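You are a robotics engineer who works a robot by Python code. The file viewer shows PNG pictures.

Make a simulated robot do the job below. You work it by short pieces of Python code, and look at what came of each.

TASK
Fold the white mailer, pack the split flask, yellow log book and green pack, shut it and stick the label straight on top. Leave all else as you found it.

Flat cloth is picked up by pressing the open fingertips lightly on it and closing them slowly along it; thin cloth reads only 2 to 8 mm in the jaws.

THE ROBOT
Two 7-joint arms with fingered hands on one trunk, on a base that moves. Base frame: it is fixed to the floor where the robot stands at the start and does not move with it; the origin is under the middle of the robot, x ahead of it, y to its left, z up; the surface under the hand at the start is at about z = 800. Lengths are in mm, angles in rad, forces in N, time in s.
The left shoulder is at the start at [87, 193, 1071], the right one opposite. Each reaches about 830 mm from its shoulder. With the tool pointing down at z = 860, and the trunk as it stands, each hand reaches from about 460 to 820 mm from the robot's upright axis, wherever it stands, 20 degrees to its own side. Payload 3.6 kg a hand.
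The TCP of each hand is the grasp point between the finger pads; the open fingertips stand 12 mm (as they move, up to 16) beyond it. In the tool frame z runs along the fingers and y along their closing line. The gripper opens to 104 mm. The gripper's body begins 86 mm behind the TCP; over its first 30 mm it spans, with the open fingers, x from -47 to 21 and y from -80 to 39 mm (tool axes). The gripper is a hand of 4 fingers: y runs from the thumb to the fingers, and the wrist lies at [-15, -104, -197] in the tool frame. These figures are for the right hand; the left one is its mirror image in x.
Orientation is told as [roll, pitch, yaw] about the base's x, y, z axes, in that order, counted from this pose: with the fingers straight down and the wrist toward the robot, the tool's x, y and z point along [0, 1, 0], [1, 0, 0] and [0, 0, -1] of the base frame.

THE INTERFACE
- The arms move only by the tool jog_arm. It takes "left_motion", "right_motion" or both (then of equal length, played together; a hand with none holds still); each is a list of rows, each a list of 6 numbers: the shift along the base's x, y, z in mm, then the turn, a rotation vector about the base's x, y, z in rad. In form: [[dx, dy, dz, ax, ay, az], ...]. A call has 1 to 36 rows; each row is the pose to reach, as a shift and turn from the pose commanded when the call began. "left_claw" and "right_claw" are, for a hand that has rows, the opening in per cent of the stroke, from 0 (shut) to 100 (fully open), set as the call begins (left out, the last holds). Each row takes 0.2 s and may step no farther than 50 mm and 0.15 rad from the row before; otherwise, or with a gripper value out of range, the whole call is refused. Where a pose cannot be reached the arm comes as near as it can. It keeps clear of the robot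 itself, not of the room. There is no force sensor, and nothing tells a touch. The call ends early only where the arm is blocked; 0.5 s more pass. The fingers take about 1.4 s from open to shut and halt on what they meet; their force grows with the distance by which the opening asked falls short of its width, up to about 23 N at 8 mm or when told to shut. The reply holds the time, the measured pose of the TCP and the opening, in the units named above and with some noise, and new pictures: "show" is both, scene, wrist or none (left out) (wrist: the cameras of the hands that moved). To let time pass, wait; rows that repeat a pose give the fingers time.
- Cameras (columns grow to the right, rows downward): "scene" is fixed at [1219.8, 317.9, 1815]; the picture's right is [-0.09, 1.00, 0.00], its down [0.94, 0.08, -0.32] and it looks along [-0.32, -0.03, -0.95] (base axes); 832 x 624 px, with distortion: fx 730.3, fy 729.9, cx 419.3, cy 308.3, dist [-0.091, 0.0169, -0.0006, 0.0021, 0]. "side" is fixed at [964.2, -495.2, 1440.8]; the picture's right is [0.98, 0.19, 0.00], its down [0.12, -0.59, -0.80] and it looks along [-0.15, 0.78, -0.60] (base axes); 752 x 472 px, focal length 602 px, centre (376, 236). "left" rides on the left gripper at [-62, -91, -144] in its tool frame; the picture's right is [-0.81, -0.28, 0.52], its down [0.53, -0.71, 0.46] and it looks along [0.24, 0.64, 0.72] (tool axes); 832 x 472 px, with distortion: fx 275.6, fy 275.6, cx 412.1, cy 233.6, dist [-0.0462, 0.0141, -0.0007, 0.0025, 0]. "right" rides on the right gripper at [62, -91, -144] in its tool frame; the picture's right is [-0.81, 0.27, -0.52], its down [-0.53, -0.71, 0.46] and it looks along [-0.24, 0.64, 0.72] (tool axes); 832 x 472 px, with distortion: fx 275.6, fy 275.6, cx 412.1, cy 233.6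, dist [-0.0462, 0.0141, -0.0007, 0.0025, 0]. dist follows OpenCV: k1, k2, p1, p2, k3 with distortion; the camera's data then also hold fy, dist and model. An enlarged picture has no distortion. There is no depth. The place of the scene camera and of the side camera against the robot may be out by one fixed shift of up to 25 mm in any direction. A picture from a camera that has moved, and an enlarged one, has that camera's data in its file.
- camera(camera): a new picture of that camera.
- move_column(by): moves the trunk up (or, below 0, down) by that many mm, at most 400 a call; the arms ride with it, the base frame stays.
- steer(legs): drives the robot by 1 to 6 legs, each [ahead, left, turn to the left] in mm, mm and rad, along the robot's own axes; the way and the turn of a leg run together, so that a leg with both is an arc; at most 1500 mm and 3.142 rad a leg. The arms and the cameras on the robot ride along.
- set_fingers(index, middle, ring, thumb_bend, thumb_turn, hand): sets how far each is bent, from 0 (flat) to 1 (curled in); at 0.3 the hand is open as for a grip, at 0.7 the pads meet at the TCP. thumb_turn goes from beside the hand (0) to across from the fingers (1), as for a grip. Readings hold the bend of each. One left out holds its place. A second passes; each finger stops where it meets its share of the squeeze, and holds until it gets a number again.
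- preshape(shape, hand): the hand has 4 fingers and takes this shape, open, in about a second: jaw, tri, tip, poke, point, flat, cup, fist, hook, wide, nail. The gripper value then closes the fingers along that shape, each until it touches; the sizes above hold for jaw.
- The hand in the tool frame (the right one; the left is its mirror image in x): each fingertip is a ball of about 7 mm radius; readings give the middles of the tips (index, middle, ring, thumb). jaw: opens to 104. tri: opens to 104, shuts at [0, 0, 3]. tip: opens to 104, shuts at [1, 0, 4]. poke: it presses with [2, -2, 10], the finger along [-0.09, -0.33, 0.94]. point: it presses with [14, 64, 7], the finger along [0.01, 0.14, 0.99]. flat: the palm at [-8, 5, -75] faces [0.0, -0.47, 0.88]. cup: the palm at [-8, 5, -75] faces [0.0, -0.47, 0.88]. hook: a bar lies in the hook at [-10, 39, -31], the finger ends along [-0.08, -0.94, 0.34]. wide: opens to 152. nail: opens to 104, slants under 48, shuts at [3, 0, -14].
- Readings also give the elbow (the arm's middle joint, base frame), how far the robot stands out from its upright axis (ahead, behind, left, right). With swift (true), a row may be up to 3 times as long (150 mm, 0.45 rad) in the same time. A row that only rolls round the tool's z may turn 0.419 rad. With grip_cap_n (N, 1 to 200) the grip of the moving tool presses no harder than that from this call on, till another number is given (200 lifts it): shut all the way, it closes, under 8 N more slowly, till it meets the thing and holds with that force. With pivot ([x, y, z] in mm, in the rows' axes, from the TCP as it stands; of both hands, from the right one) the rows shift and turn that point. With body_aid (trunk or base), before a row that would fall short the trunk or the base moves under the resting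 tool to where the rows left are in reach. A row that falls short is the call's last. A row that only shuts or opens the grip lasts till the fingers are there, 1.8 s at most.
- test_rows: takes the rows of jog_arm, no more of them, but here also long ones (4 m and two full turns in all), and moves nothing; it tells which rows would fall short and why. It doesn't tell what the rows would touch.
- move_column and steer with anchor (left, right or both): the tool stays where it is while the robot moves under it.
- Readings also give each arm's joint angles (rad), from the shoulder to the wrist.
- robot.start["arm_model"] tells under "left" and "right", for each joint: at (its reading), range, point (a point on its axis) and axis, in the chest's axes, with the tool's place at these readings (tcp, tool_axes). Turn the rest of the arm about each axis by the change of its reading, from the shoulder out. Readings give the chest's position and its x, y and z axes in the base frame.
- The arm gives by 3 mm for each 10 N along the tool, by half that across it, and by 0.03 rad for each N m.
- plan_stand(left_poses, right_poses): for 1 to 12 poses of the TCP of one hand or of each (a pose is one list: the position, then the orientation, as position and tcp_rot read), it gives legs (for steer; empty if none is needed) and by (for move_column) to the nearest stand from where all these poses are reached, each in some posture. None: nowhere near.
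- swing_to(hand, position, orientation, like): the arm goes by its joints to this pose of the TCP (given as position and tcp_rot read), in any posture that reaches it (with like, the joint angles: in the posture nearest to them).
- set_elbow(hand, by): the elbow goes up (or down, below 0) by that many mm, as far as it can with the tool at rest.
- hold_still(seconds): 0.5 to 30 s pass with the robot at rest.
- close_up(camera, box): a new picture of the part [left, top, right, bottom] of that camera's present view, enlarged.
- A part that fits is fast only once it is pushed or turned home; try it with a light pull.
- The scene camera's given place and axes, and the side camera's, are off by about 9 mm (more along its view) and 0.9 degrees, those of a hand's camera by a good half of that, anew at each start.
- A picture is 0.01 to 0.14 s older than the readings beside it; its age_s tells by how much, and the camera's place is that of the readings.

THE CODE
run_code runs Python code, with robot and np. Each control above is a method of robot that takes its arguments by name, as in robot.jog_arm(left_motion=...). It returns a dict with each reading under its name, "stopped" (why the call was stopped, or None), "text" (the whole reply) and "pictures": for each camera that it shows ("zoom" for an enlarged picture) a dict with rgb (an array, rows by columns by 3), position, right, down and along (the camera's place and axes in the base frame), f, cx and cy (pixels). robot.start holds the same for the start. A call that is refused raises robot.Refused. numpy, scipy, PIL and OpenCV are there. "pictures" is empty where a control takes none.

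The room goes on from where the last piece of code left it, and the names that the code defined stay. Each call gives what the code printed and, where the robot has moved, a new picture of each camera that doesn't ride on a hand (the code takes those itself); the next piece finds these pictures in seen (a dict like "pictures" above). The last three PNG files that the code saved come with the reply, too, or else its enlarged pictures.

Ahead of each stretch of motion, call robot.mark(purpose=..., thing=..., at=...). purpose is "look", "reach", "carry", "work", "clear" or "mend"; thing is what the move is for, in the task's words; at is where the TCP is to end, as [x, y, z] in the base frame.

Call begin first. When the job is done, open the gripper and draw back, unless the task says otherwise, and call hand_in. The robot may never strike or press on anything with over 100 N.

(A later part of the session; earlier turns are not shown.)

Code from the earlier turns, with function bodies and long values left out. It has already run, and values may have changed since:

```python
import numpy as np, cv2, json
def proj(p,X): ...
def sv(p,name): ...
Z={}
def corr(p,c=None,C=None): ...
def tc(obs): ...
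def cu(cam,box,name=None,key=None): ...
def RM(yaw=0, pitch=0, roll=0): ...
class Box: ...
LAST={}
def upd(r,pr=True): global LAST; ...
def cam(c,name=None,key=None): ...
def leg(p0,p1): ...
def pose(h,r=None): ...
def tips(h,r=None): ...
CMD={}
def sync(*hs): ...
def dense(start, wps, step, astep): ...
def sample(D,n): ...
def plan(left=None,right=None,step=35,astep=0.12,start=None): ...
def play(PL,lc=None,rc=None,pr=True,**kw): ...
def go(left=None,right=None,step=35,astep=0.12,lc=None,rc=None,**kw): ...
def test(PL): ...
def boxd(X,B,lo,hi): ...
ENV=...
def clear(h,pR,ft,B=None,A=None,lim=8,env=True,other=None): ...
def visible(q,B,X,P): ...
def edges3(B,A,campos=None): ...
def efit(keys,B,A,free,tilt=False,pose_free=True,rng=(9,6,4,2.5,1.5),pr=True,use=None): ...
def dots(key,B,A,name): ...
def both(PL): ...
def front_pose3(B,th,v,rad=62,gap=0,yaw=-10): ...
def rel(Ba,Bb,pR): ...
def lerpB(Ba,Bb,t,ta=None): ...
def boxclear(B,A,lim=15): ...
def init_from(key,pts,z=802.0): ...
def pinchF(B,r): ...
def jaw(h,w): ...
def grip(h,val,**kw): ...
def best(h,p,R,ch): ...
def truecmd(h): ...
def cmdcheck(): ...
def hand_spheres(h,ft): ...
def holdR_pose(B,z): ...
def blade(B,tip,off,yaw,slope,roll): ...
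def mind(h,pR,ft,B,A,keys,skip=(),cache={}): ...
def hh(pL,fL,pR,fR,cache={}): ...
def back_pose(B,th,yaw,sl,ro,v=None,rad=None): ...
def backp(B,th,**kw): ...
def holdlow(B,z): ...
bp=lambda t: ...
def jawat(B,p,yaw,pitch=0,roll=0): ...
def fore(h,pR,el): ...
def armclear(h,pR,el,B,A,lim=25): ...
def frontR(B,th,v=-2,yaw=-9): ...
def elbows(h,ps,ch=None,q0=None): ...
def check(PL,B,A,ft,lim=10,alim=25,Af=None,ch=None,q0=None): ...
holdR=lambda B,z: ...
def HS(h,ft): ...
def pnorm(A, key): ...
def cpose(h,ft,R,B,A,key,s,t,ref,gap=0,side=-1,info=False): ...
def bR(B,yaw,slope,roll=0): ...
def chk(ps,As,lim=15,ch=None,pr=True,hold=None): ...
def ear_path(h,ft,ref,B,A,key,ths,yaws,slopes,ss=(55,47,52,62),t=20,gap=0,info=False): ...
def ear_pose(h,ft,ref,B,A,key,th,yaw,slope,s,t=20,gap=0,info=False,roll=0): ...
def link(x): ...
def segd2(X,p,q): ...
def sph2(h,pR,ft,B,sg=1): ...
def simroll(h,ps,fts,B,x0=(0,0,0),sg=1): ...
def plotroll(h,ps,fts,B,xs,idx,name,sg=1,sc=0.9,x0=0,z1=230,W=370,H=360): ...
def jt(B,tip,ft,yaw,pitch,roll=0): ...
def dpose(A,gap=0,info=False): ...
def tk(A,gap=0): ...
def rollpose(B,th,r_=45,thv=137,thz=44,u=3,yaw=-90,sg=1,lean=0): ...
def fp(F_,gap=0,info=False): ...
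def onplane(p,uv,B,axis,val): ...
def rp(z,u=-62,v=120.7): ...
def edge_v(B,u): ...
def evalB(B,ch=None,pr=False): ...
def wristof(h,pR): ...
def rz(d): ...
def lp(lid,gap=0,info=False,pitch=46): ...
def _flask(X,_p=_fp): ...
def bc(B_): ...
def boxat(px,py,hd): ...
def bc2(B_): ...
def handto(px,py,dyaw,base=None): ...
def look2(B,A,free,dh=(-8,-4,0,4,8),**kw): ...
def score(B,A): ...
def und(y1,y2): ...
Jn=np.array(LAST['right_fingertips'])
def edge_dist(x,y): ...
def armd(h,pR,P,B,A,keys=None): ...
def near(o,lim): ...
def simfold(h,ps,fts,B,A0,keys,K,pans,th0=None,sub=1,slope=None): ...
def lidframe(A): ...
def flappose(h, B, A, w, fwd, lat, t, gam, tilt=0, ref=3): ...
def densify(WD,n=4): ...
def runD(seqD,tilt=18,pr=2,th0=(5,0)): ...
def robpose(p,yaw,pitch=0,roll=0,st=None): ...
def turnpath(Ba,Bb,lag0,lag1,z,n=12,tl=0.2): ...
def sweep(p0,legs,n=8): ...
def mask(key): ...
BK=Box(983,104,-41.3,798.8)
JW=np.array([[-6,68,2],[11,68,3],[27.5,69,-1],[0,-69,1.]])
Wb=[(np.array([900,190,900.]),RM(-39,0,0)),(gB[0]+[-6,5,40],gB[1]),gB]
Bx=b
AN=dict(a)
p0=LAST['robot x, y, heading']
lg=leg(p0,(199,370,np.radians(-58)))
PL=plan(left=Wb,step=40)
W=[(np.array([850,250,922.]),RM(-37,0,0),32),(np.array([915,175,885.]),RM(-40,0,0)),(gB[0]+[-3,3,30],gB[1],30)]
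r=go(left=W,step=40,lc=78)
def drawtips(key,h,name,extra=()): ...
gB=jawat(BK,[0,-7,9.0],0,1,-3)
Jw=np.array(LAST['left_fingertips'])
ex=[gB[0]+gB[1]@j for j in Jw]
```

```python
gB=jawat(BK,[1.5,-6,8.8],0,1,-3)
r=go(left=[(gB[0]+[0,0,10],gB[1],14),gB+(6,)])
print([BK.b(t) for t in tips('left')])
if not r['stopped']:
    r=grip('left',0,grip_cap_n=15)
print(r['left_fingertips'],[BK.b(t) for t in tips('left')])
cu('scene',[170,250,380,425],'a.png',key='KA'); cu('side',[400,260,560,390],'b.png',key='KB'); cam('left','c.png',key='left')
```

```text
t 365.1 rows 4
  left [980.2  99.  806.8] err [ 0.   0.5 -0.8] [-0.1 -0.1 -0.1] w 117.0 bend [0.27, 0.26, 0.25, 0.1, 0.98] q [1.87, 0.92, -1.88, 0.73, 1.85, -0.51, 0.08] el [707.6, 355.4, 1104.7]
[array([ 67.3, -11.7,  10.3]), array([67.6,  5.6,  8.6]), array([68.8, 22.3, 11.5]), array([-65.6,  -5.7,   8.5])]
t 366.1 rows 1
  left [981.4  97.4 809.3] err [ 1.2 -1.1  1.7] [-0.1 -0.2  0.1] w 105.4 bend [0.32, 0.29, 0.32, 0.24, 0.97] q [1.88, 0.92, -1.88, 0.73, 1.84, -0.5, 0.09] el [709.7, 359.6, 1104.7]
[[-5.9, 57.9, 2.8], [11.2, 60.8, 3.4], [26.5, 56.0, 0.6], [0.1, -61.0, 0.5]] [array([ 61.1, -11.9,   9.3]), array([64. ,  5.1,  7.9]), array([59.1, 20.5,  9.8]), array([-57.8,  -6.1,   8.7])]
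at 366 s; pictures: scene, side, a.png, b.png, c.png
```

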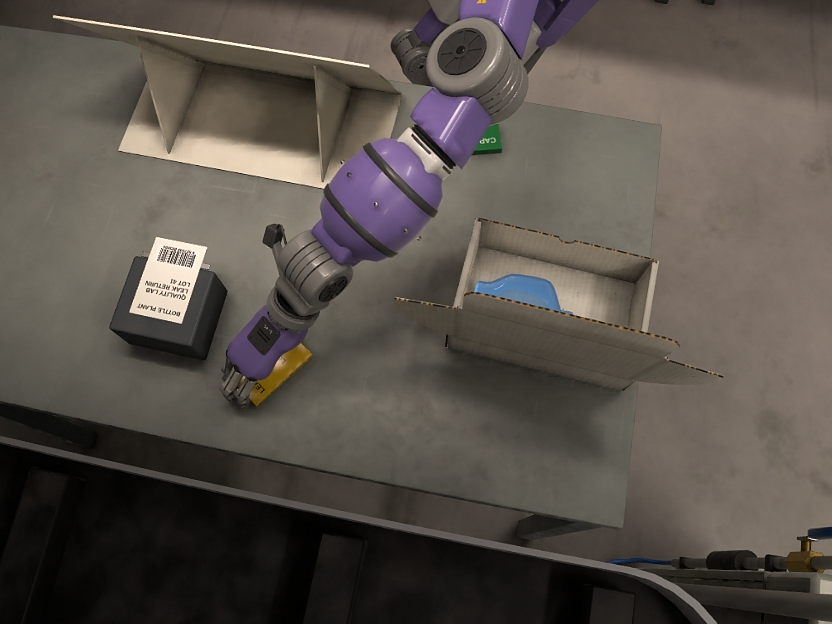

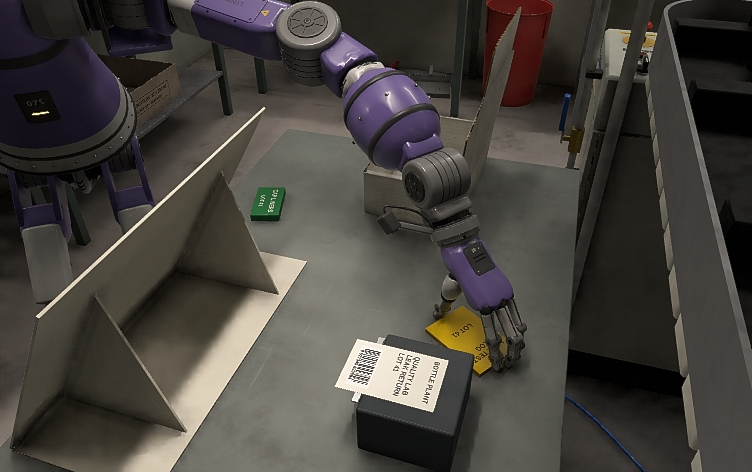

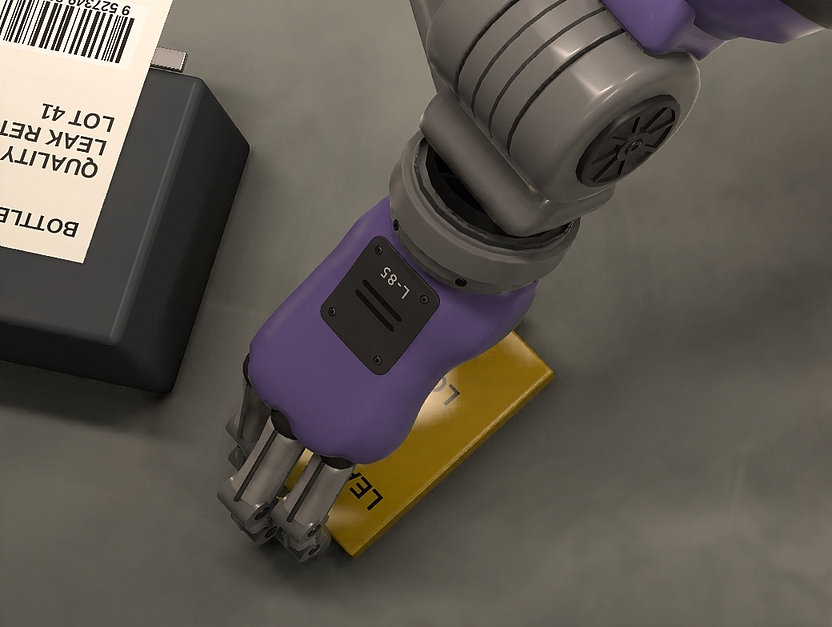

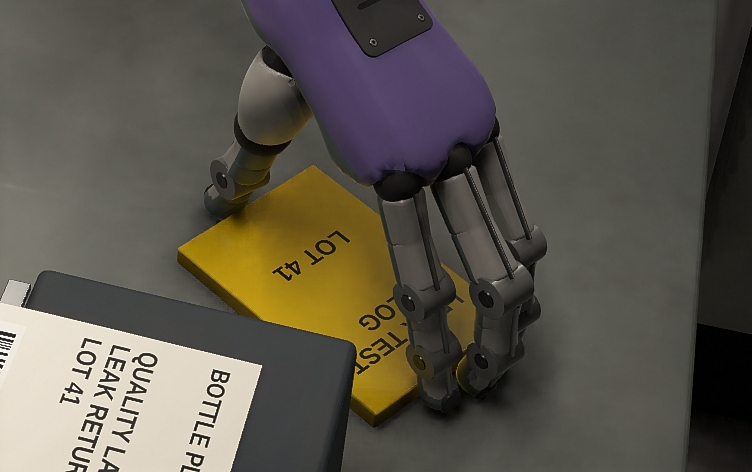

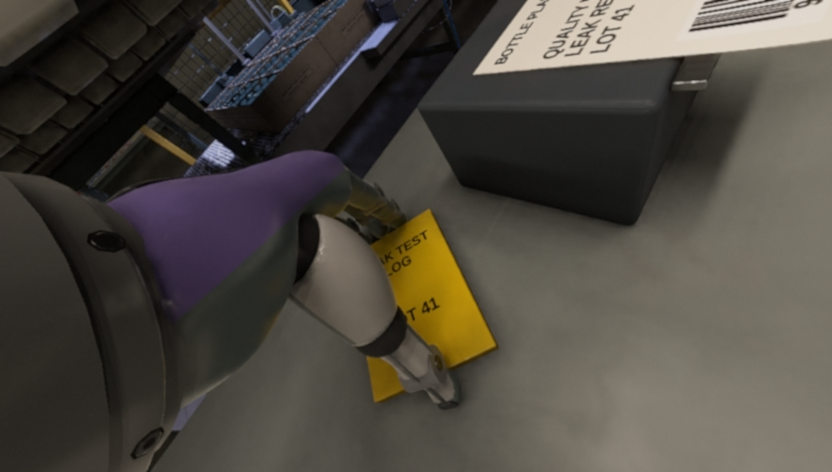

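```python
robot.mark(purpose='carry',thing='yellow log book',at=Bx.w(-2,69,10).tolist())
g0=CMD['left']
r=play({'left':[g0,g0,g0]+[(g0[0]+[0,0,z],g0[1]) for z in(3,7,13,22,32)]})
print(r['left_fingertips'],[BK.b(t) for t in tips('left')])
cu('scene',[170,250,380,425],'a.png',key='KA'); cu('side',[400,240,560,390],'b.png',key='KB'); cam('left','c.png',key='left')
```

```text
t 368.1 rows 8
  left [980.6  97.4 839.2] err [ 0.4 -1.1 -0.4] [-0.1 -0.   0.1] w 89.2 bend [0.37, 0.35, 0.35, 0.36, 0.98] q [2.01, 0.96, -1.98, 0.82, 1.82, -0.54, 0.16] el [712.0, 368.4, 1131.6]
[[-6.2, 49.9, 4.1], [11.0, 51.7, 4.2], [27.0, 53.9, 0.0], [-0.4, -47.5, 4.1]] [array([ 52.5, -12.9,  37.6]), array([54.3,  4.3, 36.6]), array([56.4, 20.5, 40. ]), array([-44.9,  -7.2,  35.4])]
at 369 s; pictures: scene, side, a.png, b.png, c.png
```

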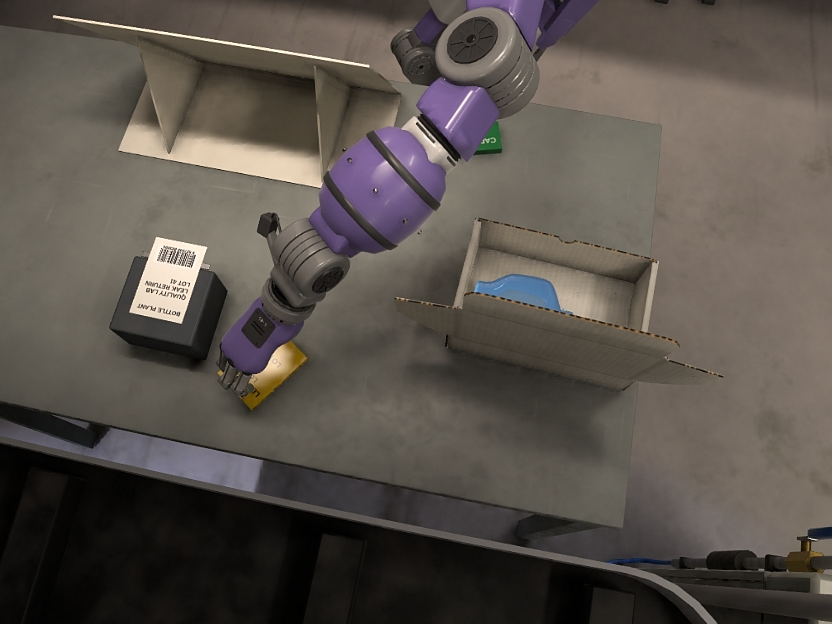

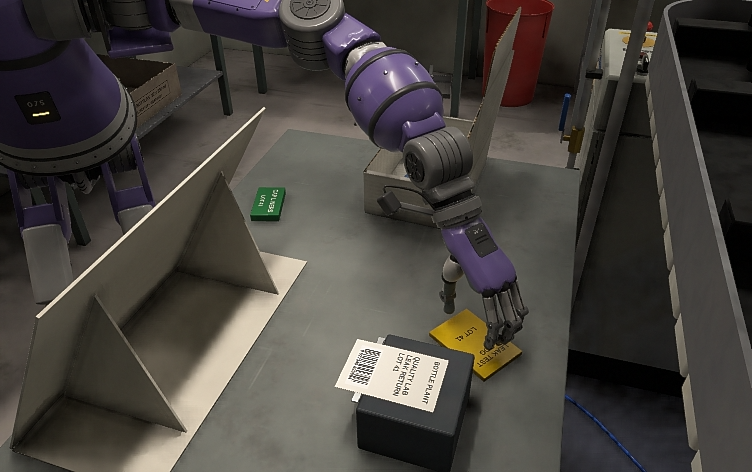

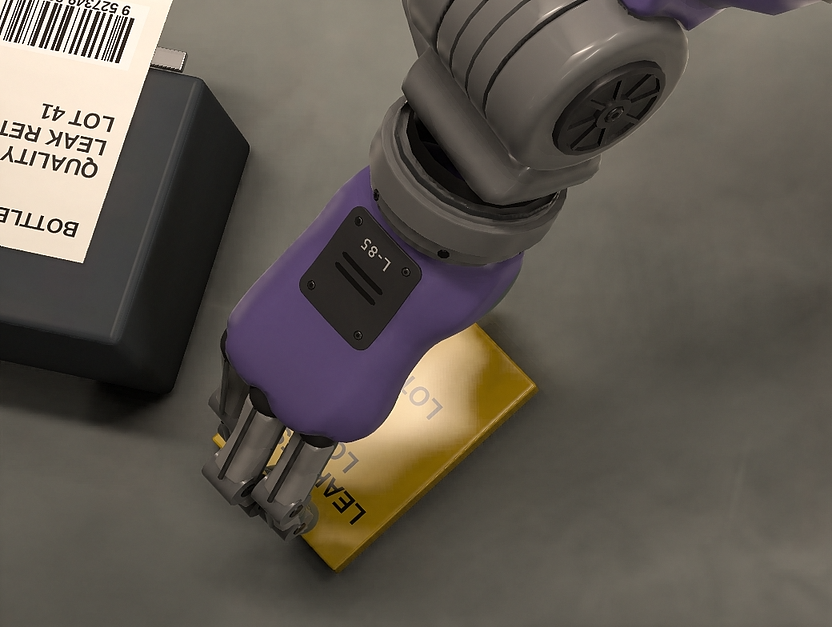

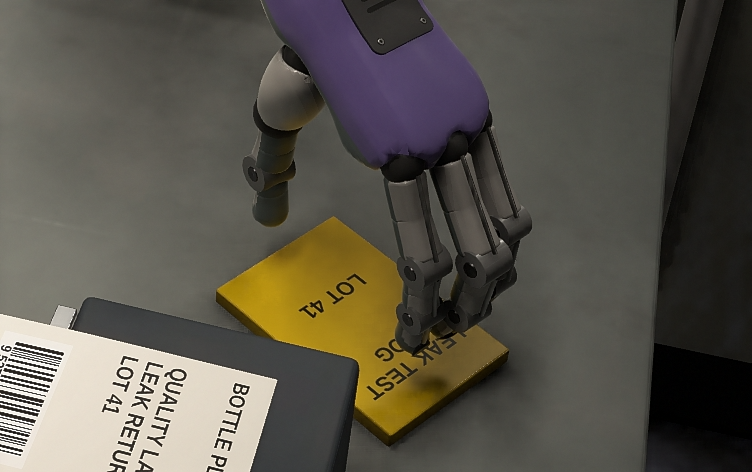

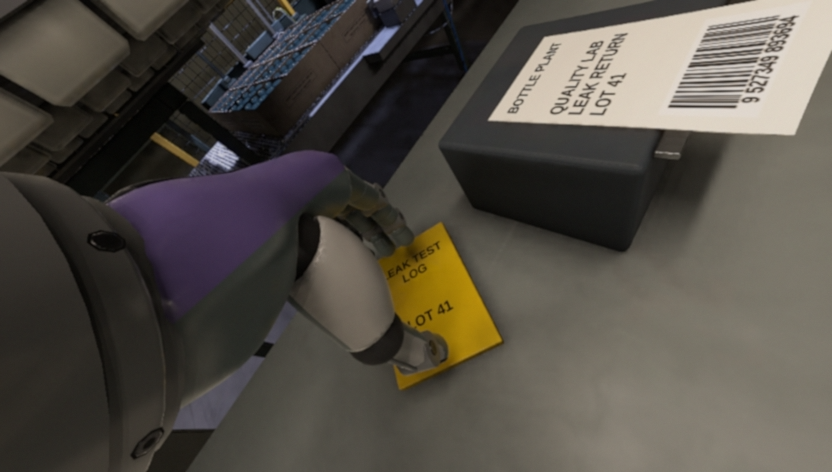

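```python
X=[tc([('KA',)+u1,('KB',)+u2]) for u1,u2 in(((537,386),(332,216)),((335,568),(508,349)),((213,437),(391,432)))]
for x in X: print(x[0],BK.b(x[0]),np.round(x[1],1))
for uv in((441,223),(502,342),(399,387)): print(onplane(Z['left'],uv,BK,2,7.3))
cu('left',[330,170,520,400],'a.png'); cu('side',[455,285,535,360],'b.png')
```

```text
[974.7 158.6 805.9] [-42.2  35.5   7.1] [0.5 0.5]
[1053.6   90.6  806.7] [61.8 36.5  7.9] [0. 0.]
[1006.6   35.3  808.1] [ 63.1 -36.    9.3] [0. 0.]
[ 65.1 -34.8   7.3]
[-39.3 -36.4   7.3]
[-37.6  36.9   7.3]
at 371 s; pictures: a.png, b.png
```

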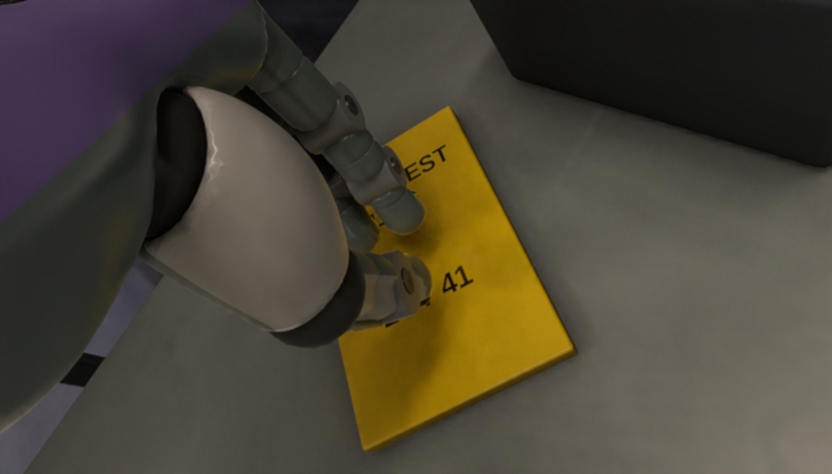

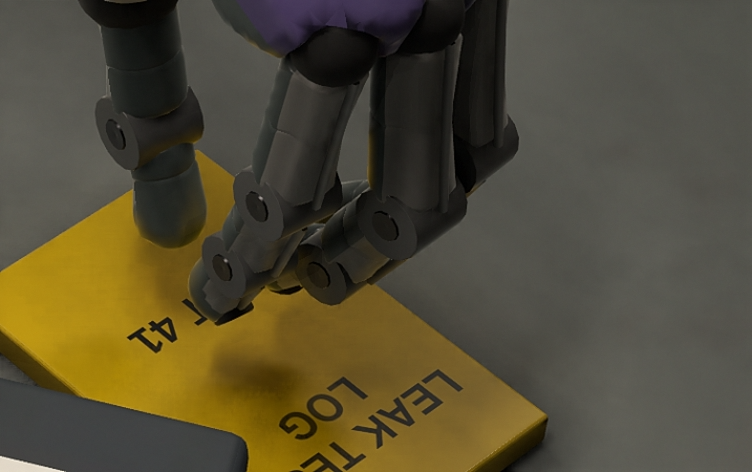

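```python
BK=Box(*BK.w(10.3,0.3,0)[:2],-41.3,798.8); ENV['book']=lambda X,_B=BK:boxd(X,_B,[-52,-36.5,0],[52,36.5,7.3])
gB=jawat(BK,[2,-3.5,8.6],0,1.3,1.5)
robot.mark(purpose='mend',thing='yellow log book',at=gB[0].tolist())
up=(gB[0]+[0,0,24],gB[1])
rows=sample(dense(CMD['left'],[up],5,0.05),6)+[(gB[0]+[0,0,z],gB[1]) for z in(14,6,0)]
rr=test({'left':rows})
if 'every row' in rr['text']:
    r=play({'left':rows},lc=76,grip_cap_n=16)
    print(r['left_fingertips'],[BK.b(t) for t in tips('left')])
    cam('left','c.png',key='left'); cu('side',[420,270,550,385],'b.png',key='KB')
```

```text
every row is in reach
left fingertips at the last pose, as now bent (base frame): [[991.0, 84.0, 803.0], [1004.0, 96.0, 804.0], [1015.0, 107.0, 809.0], [980.0, 102.0, 805.0]]
t 373.1 rows 9
  left [990.2  94.7 808.5] err [0.1 1.2 1.1] [-0.2  0.3 -0.2] w 115.1 bend [0.28, 0.27, 0.26, 0.17, 0.97] q [1.9, 0.86, -1.94, 0.65, 1.83, -0.51, 0.1] el [703.6, 340.6, 1105.8]
[[-5.9, 64.2, -0.5], [11.3, 64.5, 0.0], [27.5, 65.5, -2.7], [0.5, -64.2, -0.8]] [array([65.4, -8.6, 11.4]), array([65.8,  8.6, 11.2]), array([66.8, 24.7, 14.3]), array([-63. ,  -1.8,   9.2])]
at 373 s; pictures: scene, side, c.png, b.png
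```

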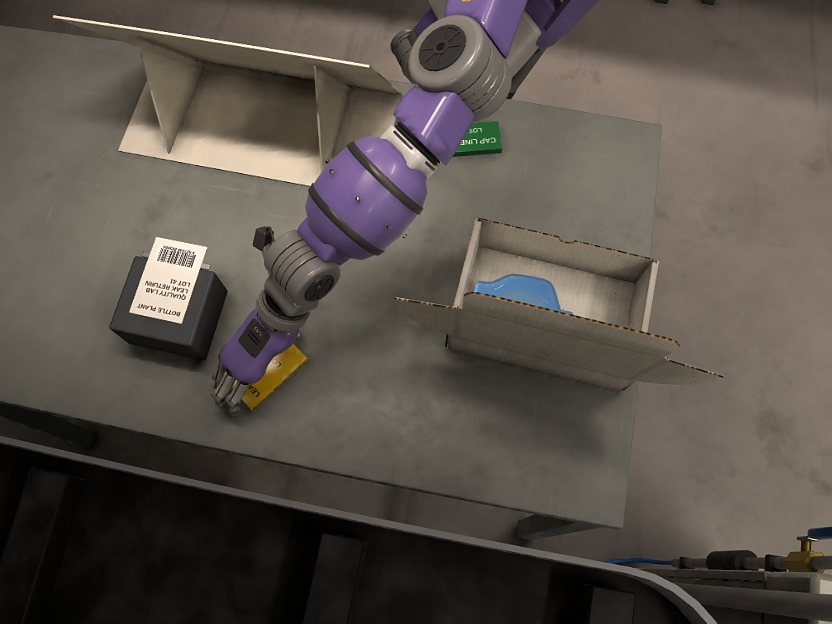

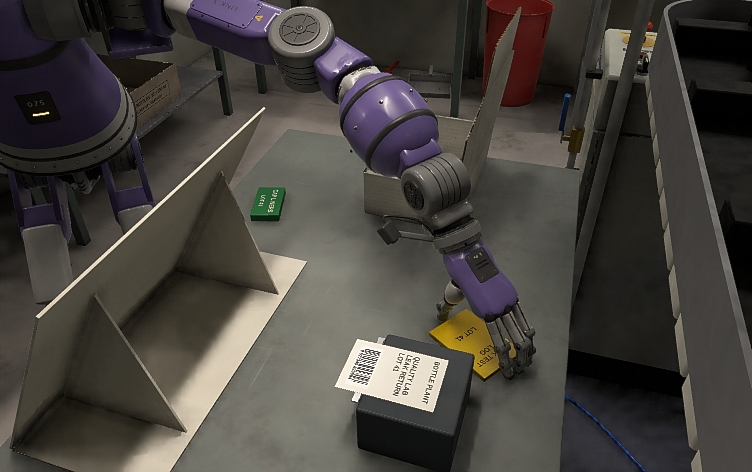

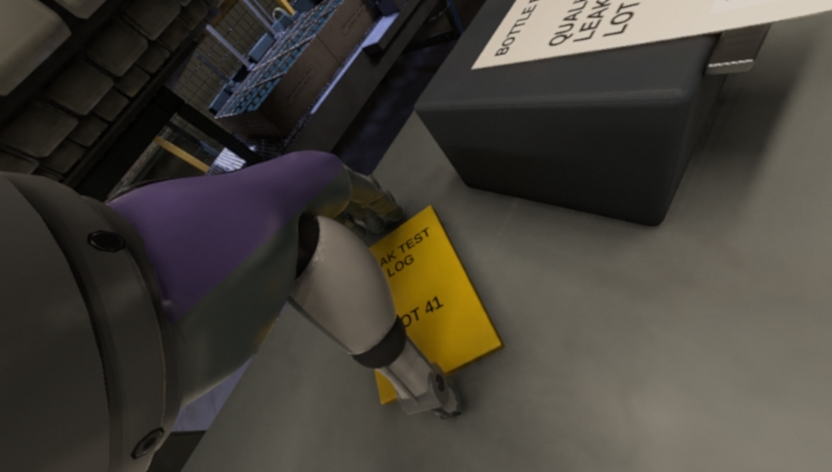

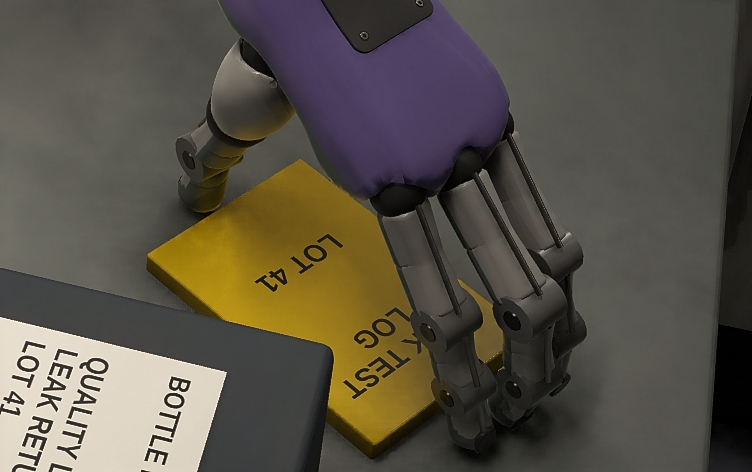

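```python
gB=jawat(BK,[2,-4,7.3],0,0.9,1.5)
r=play({'left':[gB]},pr=False); print([BK.b(t) for t in tips('left')])
r=upd(robot.set_fingers(index=0.42,middle=0.42,ring=0.22,thumb_bend=0.42,hand='left'),False)
print(r['left_fingertips'],r['left_bend'],r['left_gripper_width'],[BK.b(t) for t in tips('left')])
r=upd(robot.hold_still(seconds=0.8),False)
print(r['left_fingertips'],r['left_bend'],r['left_gripper_width'],[BK.b(t) for t in tips('left')],pose('left')[0]-CMD['left'][0])
cu('left',[330,170,540,430],'c.png',key='left'); cu('side',[420,270,550,385],'b.png',key='KB')
```

```text
[array([67.7, -9.2,  9.5]), array([68. ,  8. ,  9.4]), array([68.9, 24.2, 12.5]), array([-60.7,  -2.8,   8.4])]
[[-7.6, 52.1, 2.8], [10.8, 53.0, 1.6], [28.5, 71.1, -3.4], [-0.9, -63.1, -0.1]] [0.36, 0.35, 0.22, 0.36, 0.97] 101.3 [array([ 56.6, -11.4,   8.6]), array([57.5,  7. , 10.3]), array([75.5, 24.5, 16.2]), array([-58.6,  -4.6,   9. ])]
[[-7.6, 52.1, 2.8], [10.9, 52.1, 2.9], [28.5, 71.1, -3.4], [-1.7, -63.3, 0.1]] [0.36, 0.36, 0.22, 0.35, 0.97] 100.4 [array([ 56.8, -11.6,   9. ]), array([56.9,  6.9,  9.4]), array([75.7, 24.3, 16.6]), array([-58.6,  -5.7,   9.2])] [ 2.  -1.8  3.5]
at 376 s; pictures: scene, side, c.png, b.png
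```

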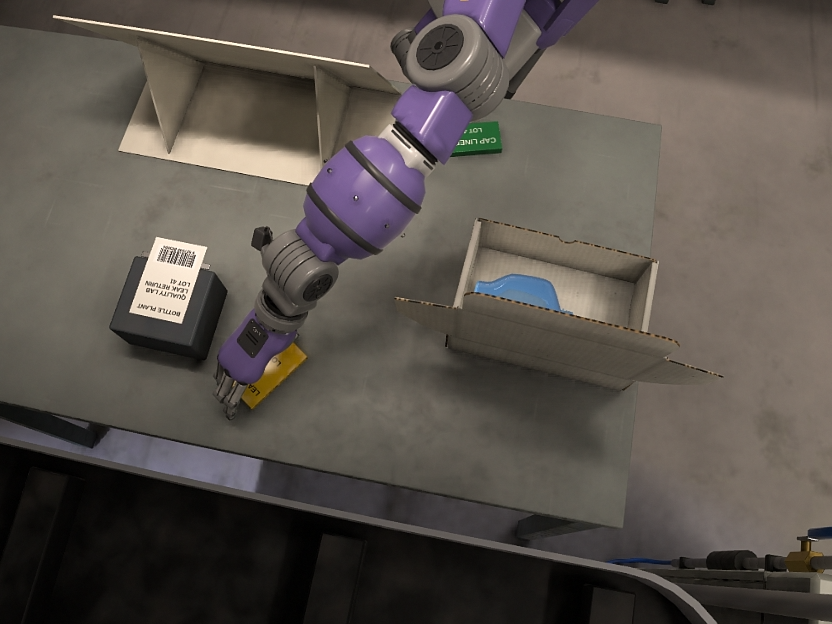

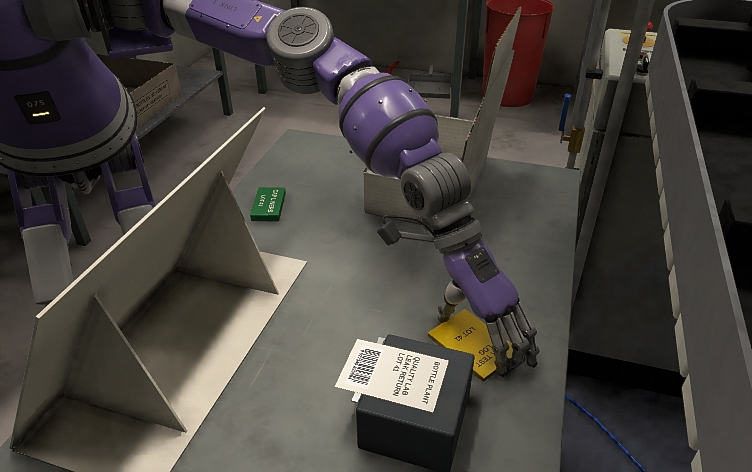

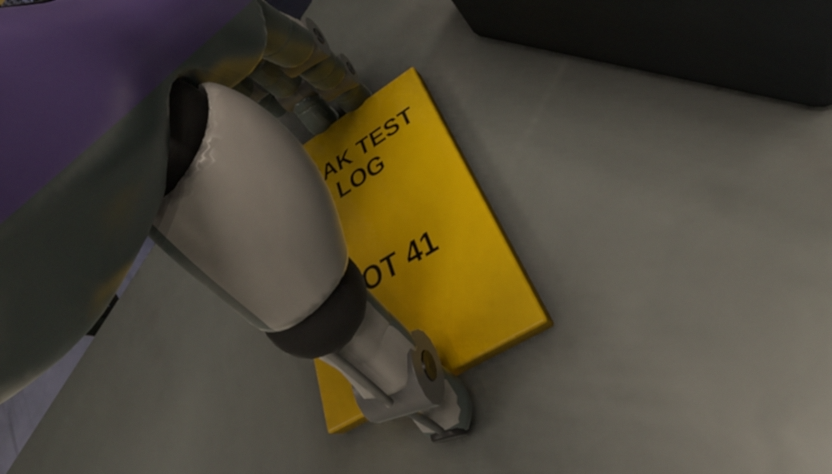

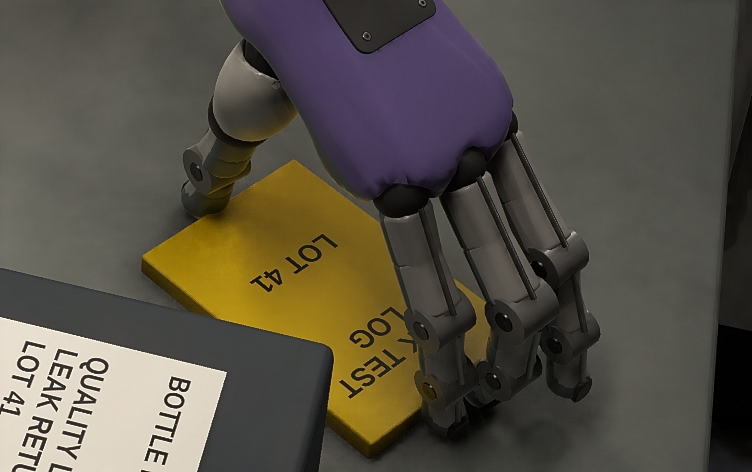

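```python
robot.mark(purpose='carry',thing='yellow log book',at=Bx.w(-2,71,10).tolist())
g0=CMD['left']
r=play({'left':[(g0[0]+[1,-1,z],g0[1]) for z in(2,4,7,11,16)]})
print(r['left_fingertips'],[BK.b(t) for t in tips('left')])
cu('left',[330,170,540,430],'c.png',key='left'); cu('side',[420,260,550,385],'b.png',key='KB')
```

```text
t 376.9 rows 5
  left [992.4  92.4 821.8] err [ 1.6  0.3 -0.3] [-0.1  0.1 -0.1] w 100.5 bend [0.36, 0.36, 0.22, 0.35, 0.96] q [1.93, 0.86, -1.95, 0.66, 1.8, -0.55, 0.11] el [704.6, 340.6, 1109.4]
[[-7.9, 50.6, 3.9], [11.1, 51.2, 2.7], [28.5, 71.1, -3.4], [-1.7, -63.3, 0.1]] [array([ 55.1, -10.7,  19.7]), array([55.7,  8.2, 21.3]), array([75.5, 25.4, 28.1]), array([-58.9,  -4.4,  21.9])]
at 377 s; pictures: scene, side, c.png, b.png
```

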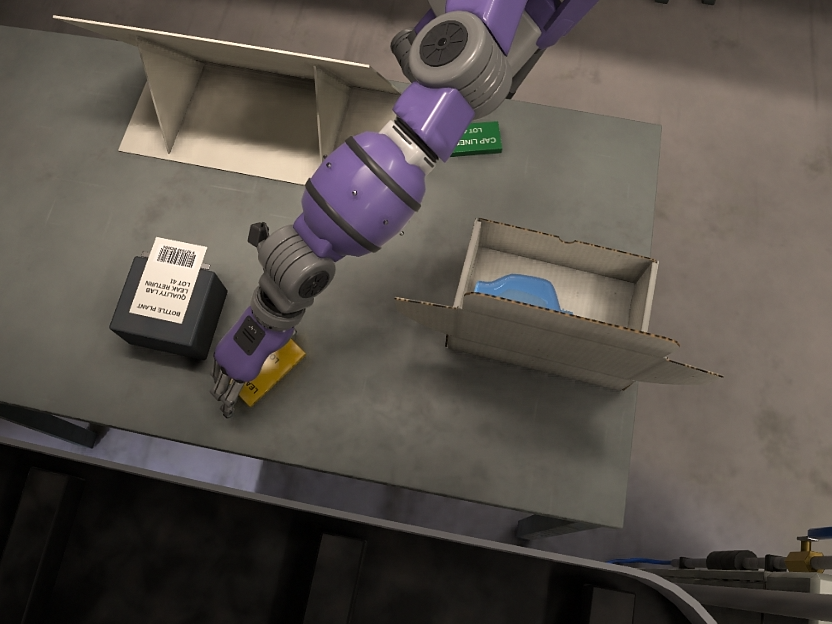

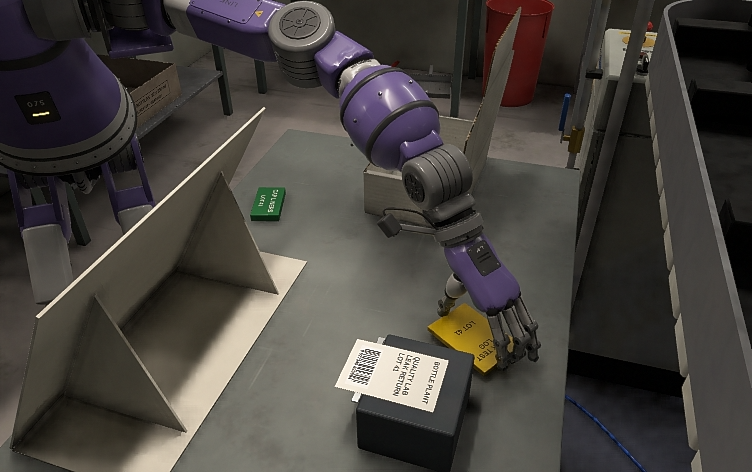

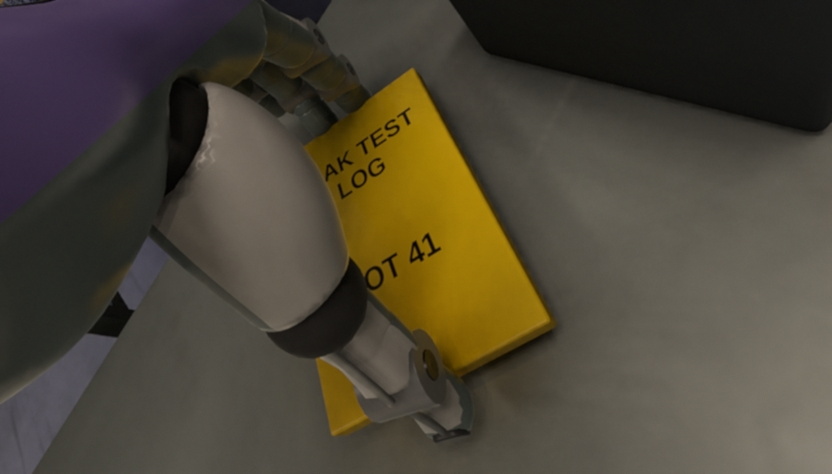

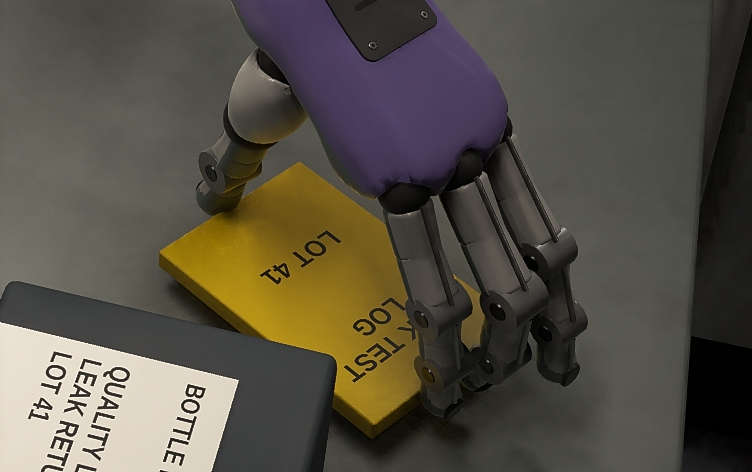

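```python
Jb=np.array(LAST['left_fingertips'])
hov=jawat(Bx,[-6,70,112],0,0.9,1.5)
W=[(CMD['left'][0]+[-12,12,35],CMD['left'][1],22),(np.array([915,175,895.]),RM(-40,1,1.5)),(np.array([845,255,925.]),RM(-35,1,1.5)),(np.array([812,340,935.]),RM(-26,1,1.5)),jawat(Bx,[-35,-30,125],-5,1,1.5),jawat(Bx,[-12,50,120],0,1,1.5),hov]
PL=plan(left=W,step=36); print(len(PL['left']))
plB=jawat(Bx,[-2,70,10],0,0.9,1.5)
test({'left':PL['left']+[jawat(Bx,[-2,70,60],0,0.9,1.5),plB]}); EL=check(PL,Bx,AN,{'left':Jb,'right':Jn},lim=28,alim=50); print(EL['left'][-1])
print(clear('left',plB,Jb,Bx,AN,lim=15))
```

```text
17
every row is in reach
left fingertips at the last pose, as now bent (base frame): [[941.0, 540.0, 809.0], [944.0, 558.0, 811.0], [966.0, 571.0, 819.0], [828.0, 565.0, 812.0]]
0 L book:index_tip 25  
15 L lid:ring_tip 27  
16 L F:thumb_tip 24; lid:ring_tip 17; dL:ring_tip 22  
(array([ 517.1,  694.1, 1077.3]), array([ 2.5,  2.3, -1.8,  1.8,  1.1, -1.1,  0.3]), np.float64(0.007305534643187437))
base:index_tip -0; F:thumb_tip 7; B:ring_tip 5; eBL:ring1 13; bL:palm 12; iL:palm 12; table:index_tip 3
at 377 s; pictures: scene, side
```

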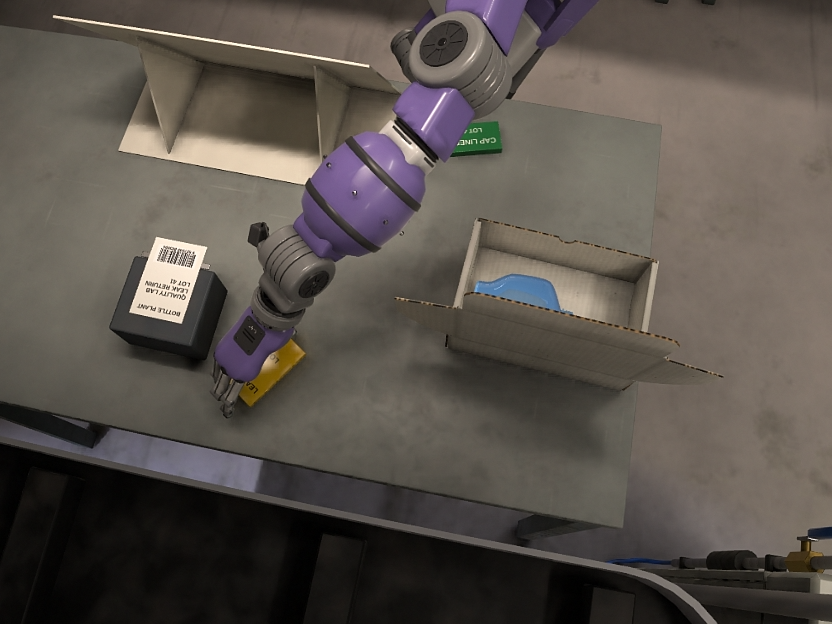

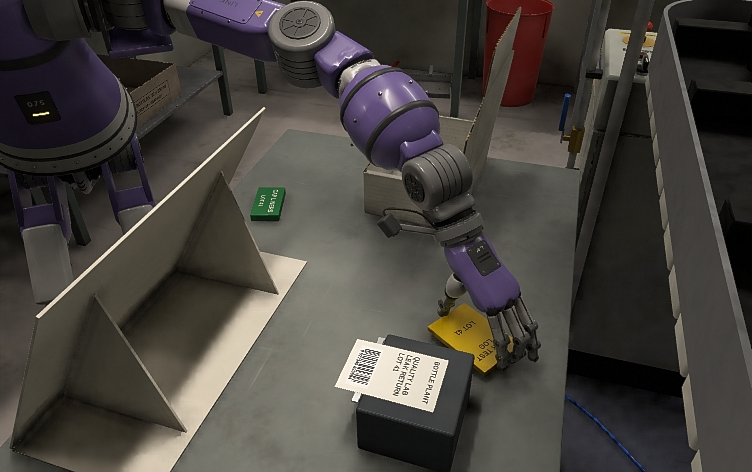

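```python
cu('left',[560,0,832,155],'a.png',key='LB')
r=play(PL)
print(r['left_fingertips'],Bx.b(pose('left')[0]))
cu('scene',[440,170,720,400],'b.png',key='FA'); cam('left','c.png',key='left')
```

```text
t 380.8 rows 17
  left [886.3 555.8 913.3] err [-1.3 -1.4 -1. ] [0.  0.1 0.2] w 100.4 bend [0.36, 0.36, 0.22, 0.35, 0.96] q [2.42, 2.33, -1.76, 1.8, 1.11, -1.06, 0.37] el [516.0, 697.0, 1084.3]
[[-7.9, 50.6, 3.9], [11.1, 51.2, 2.7], [28.5, 71.1, -3.4], [-1.7, -63.3, 0.1]] [ -7.   68.4 111. ]
at 381 s; pictures: scene, side, a.png, b.png, c.png
```

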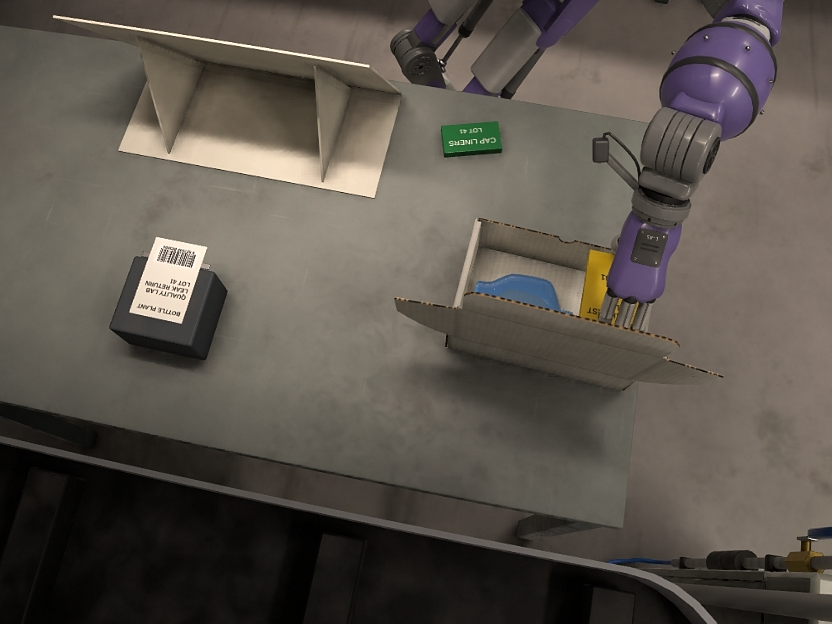

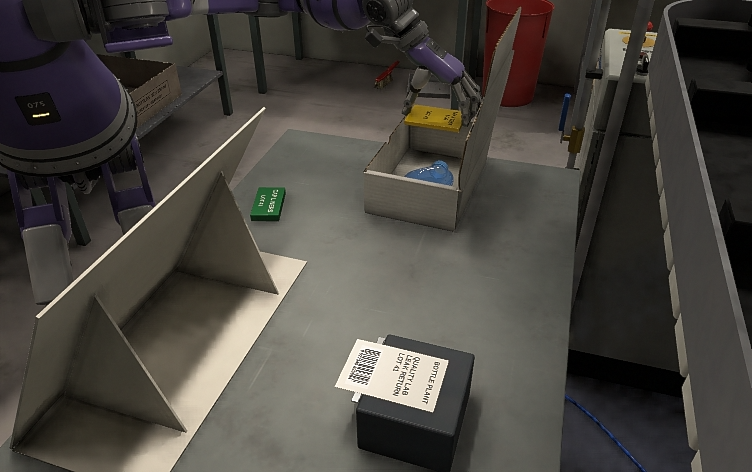

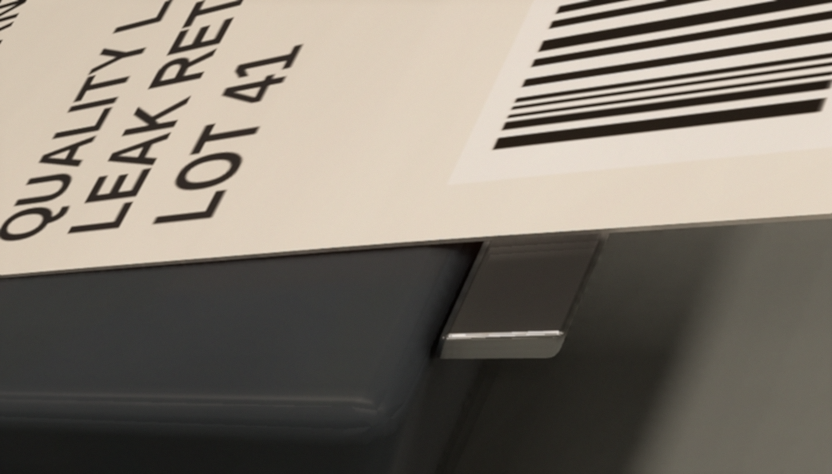

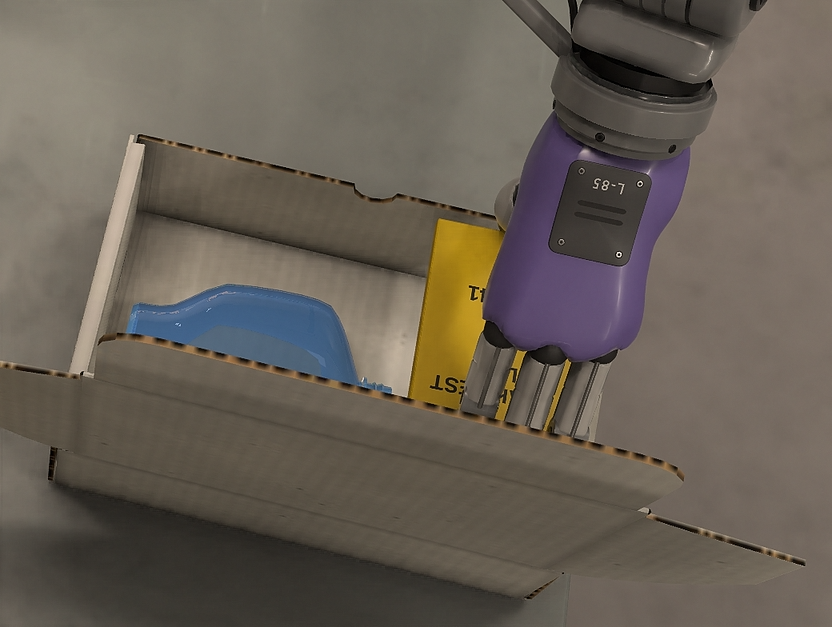

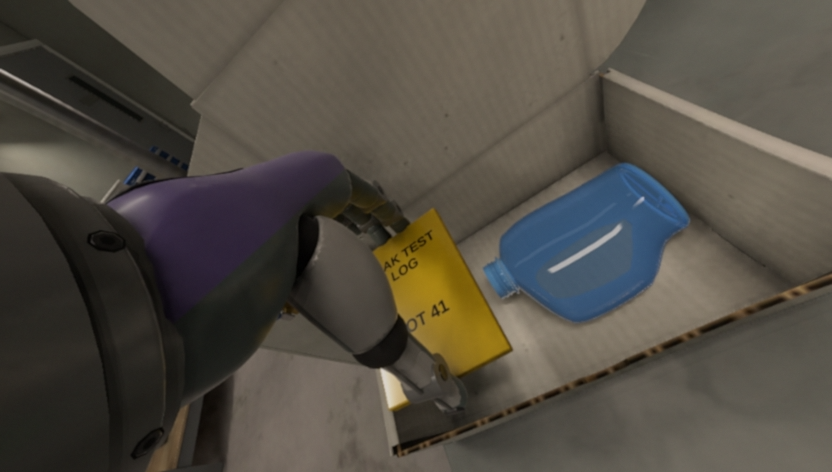

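```python
X,e=tc([('FA',438,219),('left',511,350)]); print('near right corner',Bx.b(X),e)
for uv in((438,219),(412,398)): print(onplane(Z['FA'],uv,Bx,2,Bx.b(X)[2]))
for uv in((435,209),(511,350),(393,409)): print(onplane(Z['left'],uv,Bx,2,109))
print('neck',onplane(Z['left'],(486,268),Bx,2,19),onplane(Z['left'],(500,296),Bx,2,19),onplane(Z['FA'],(392,390),Bx,2,20))
print('base',onplane(Z['left'],(622,163),Bx,2,20),onplane(Z['left'],(689,222),Bx,2,14),onplane(Z['FA'],(133,306),Bx,2,14))
r=upd(robot.set_fingers(ring=0.28,hand='left'),False); print(r['left_fingertips'])
```

```text
near right corner [-63.6  31.5 108.6] [1.4168090579504216, 1.4168090579505035]
[-63.4  30.1 108.6]
[ 30.5  34.7 108.6]
[ 40.1  35.9 109. ]
[-63.  33. 109.]
[-63.9 103.7 109. ]
neck [28.4 36.3 19. ] [-0.9 37.5 19. ] [-4.5 36.4 20. ]
base [  47.8 -103.2   20. ] [ -17.  -100.2   14. ] [ -18.4 -105.1   14. ]
[[-7.9, 50.6, 3.9], [10.9, 51.2, 3.7], [28.1, 63.0, -1.1], [-2.6, -64.4, -0.2]]
at 382 s; pictures: scene, side
```

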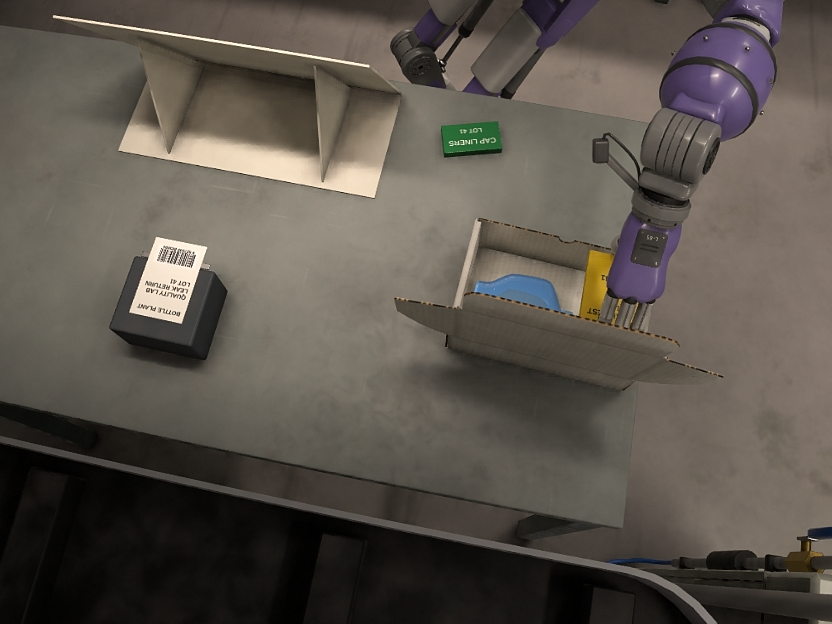

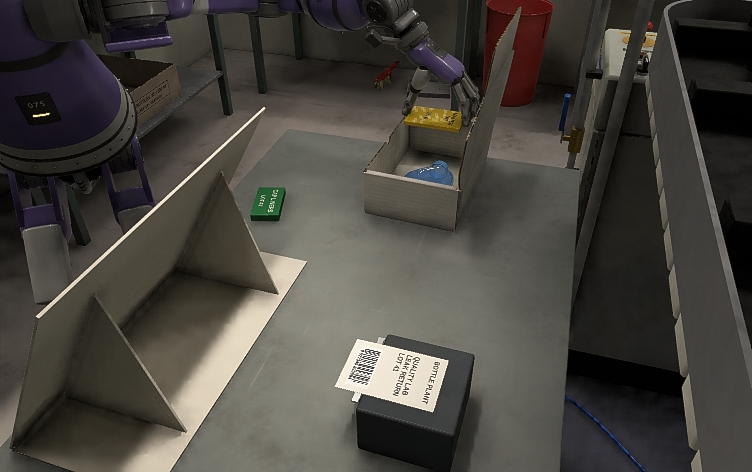

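```python
def pb(z,u=1.5,v=73.8): return jawat(Bx,[u,v,z],-2,0.9,1.5)
r=go(left=[pb(95)+(16,),pb(48)+(22,)])
print(Bx.b(pose('left')[0])); cam('left',key='left')
for uv in((435,209),(511,350)): print(onplane(Z['left'],uv,Bx,2,Bx.b(pose('left')[0])[2]-2))
cu('left',[380,170,640,370],'c.png',key='L2'); cu('scene',[530,200,700,340],'b.png',key='FA')
```

```text
t 383.1 rows 4
  left [896.5 559.4 849.5] err [ 0.9 -0.3 -0.8] [ 0.   0.1 -0.2] w 100.5 bend [0.36, 0.36, 0.28, 0.34, 0.96] q [2.48, 2.32, -1.96, 1.69, 1.09, -0.89, 0.3] el [523.0, 686.6, 1068.1]
[ 2.4 73.7 47.2]
[49.7 38.7 45.2]
[-54.4  39.8  45.2]
at 383 s; pictures: scene, side, c.png, b.png
```

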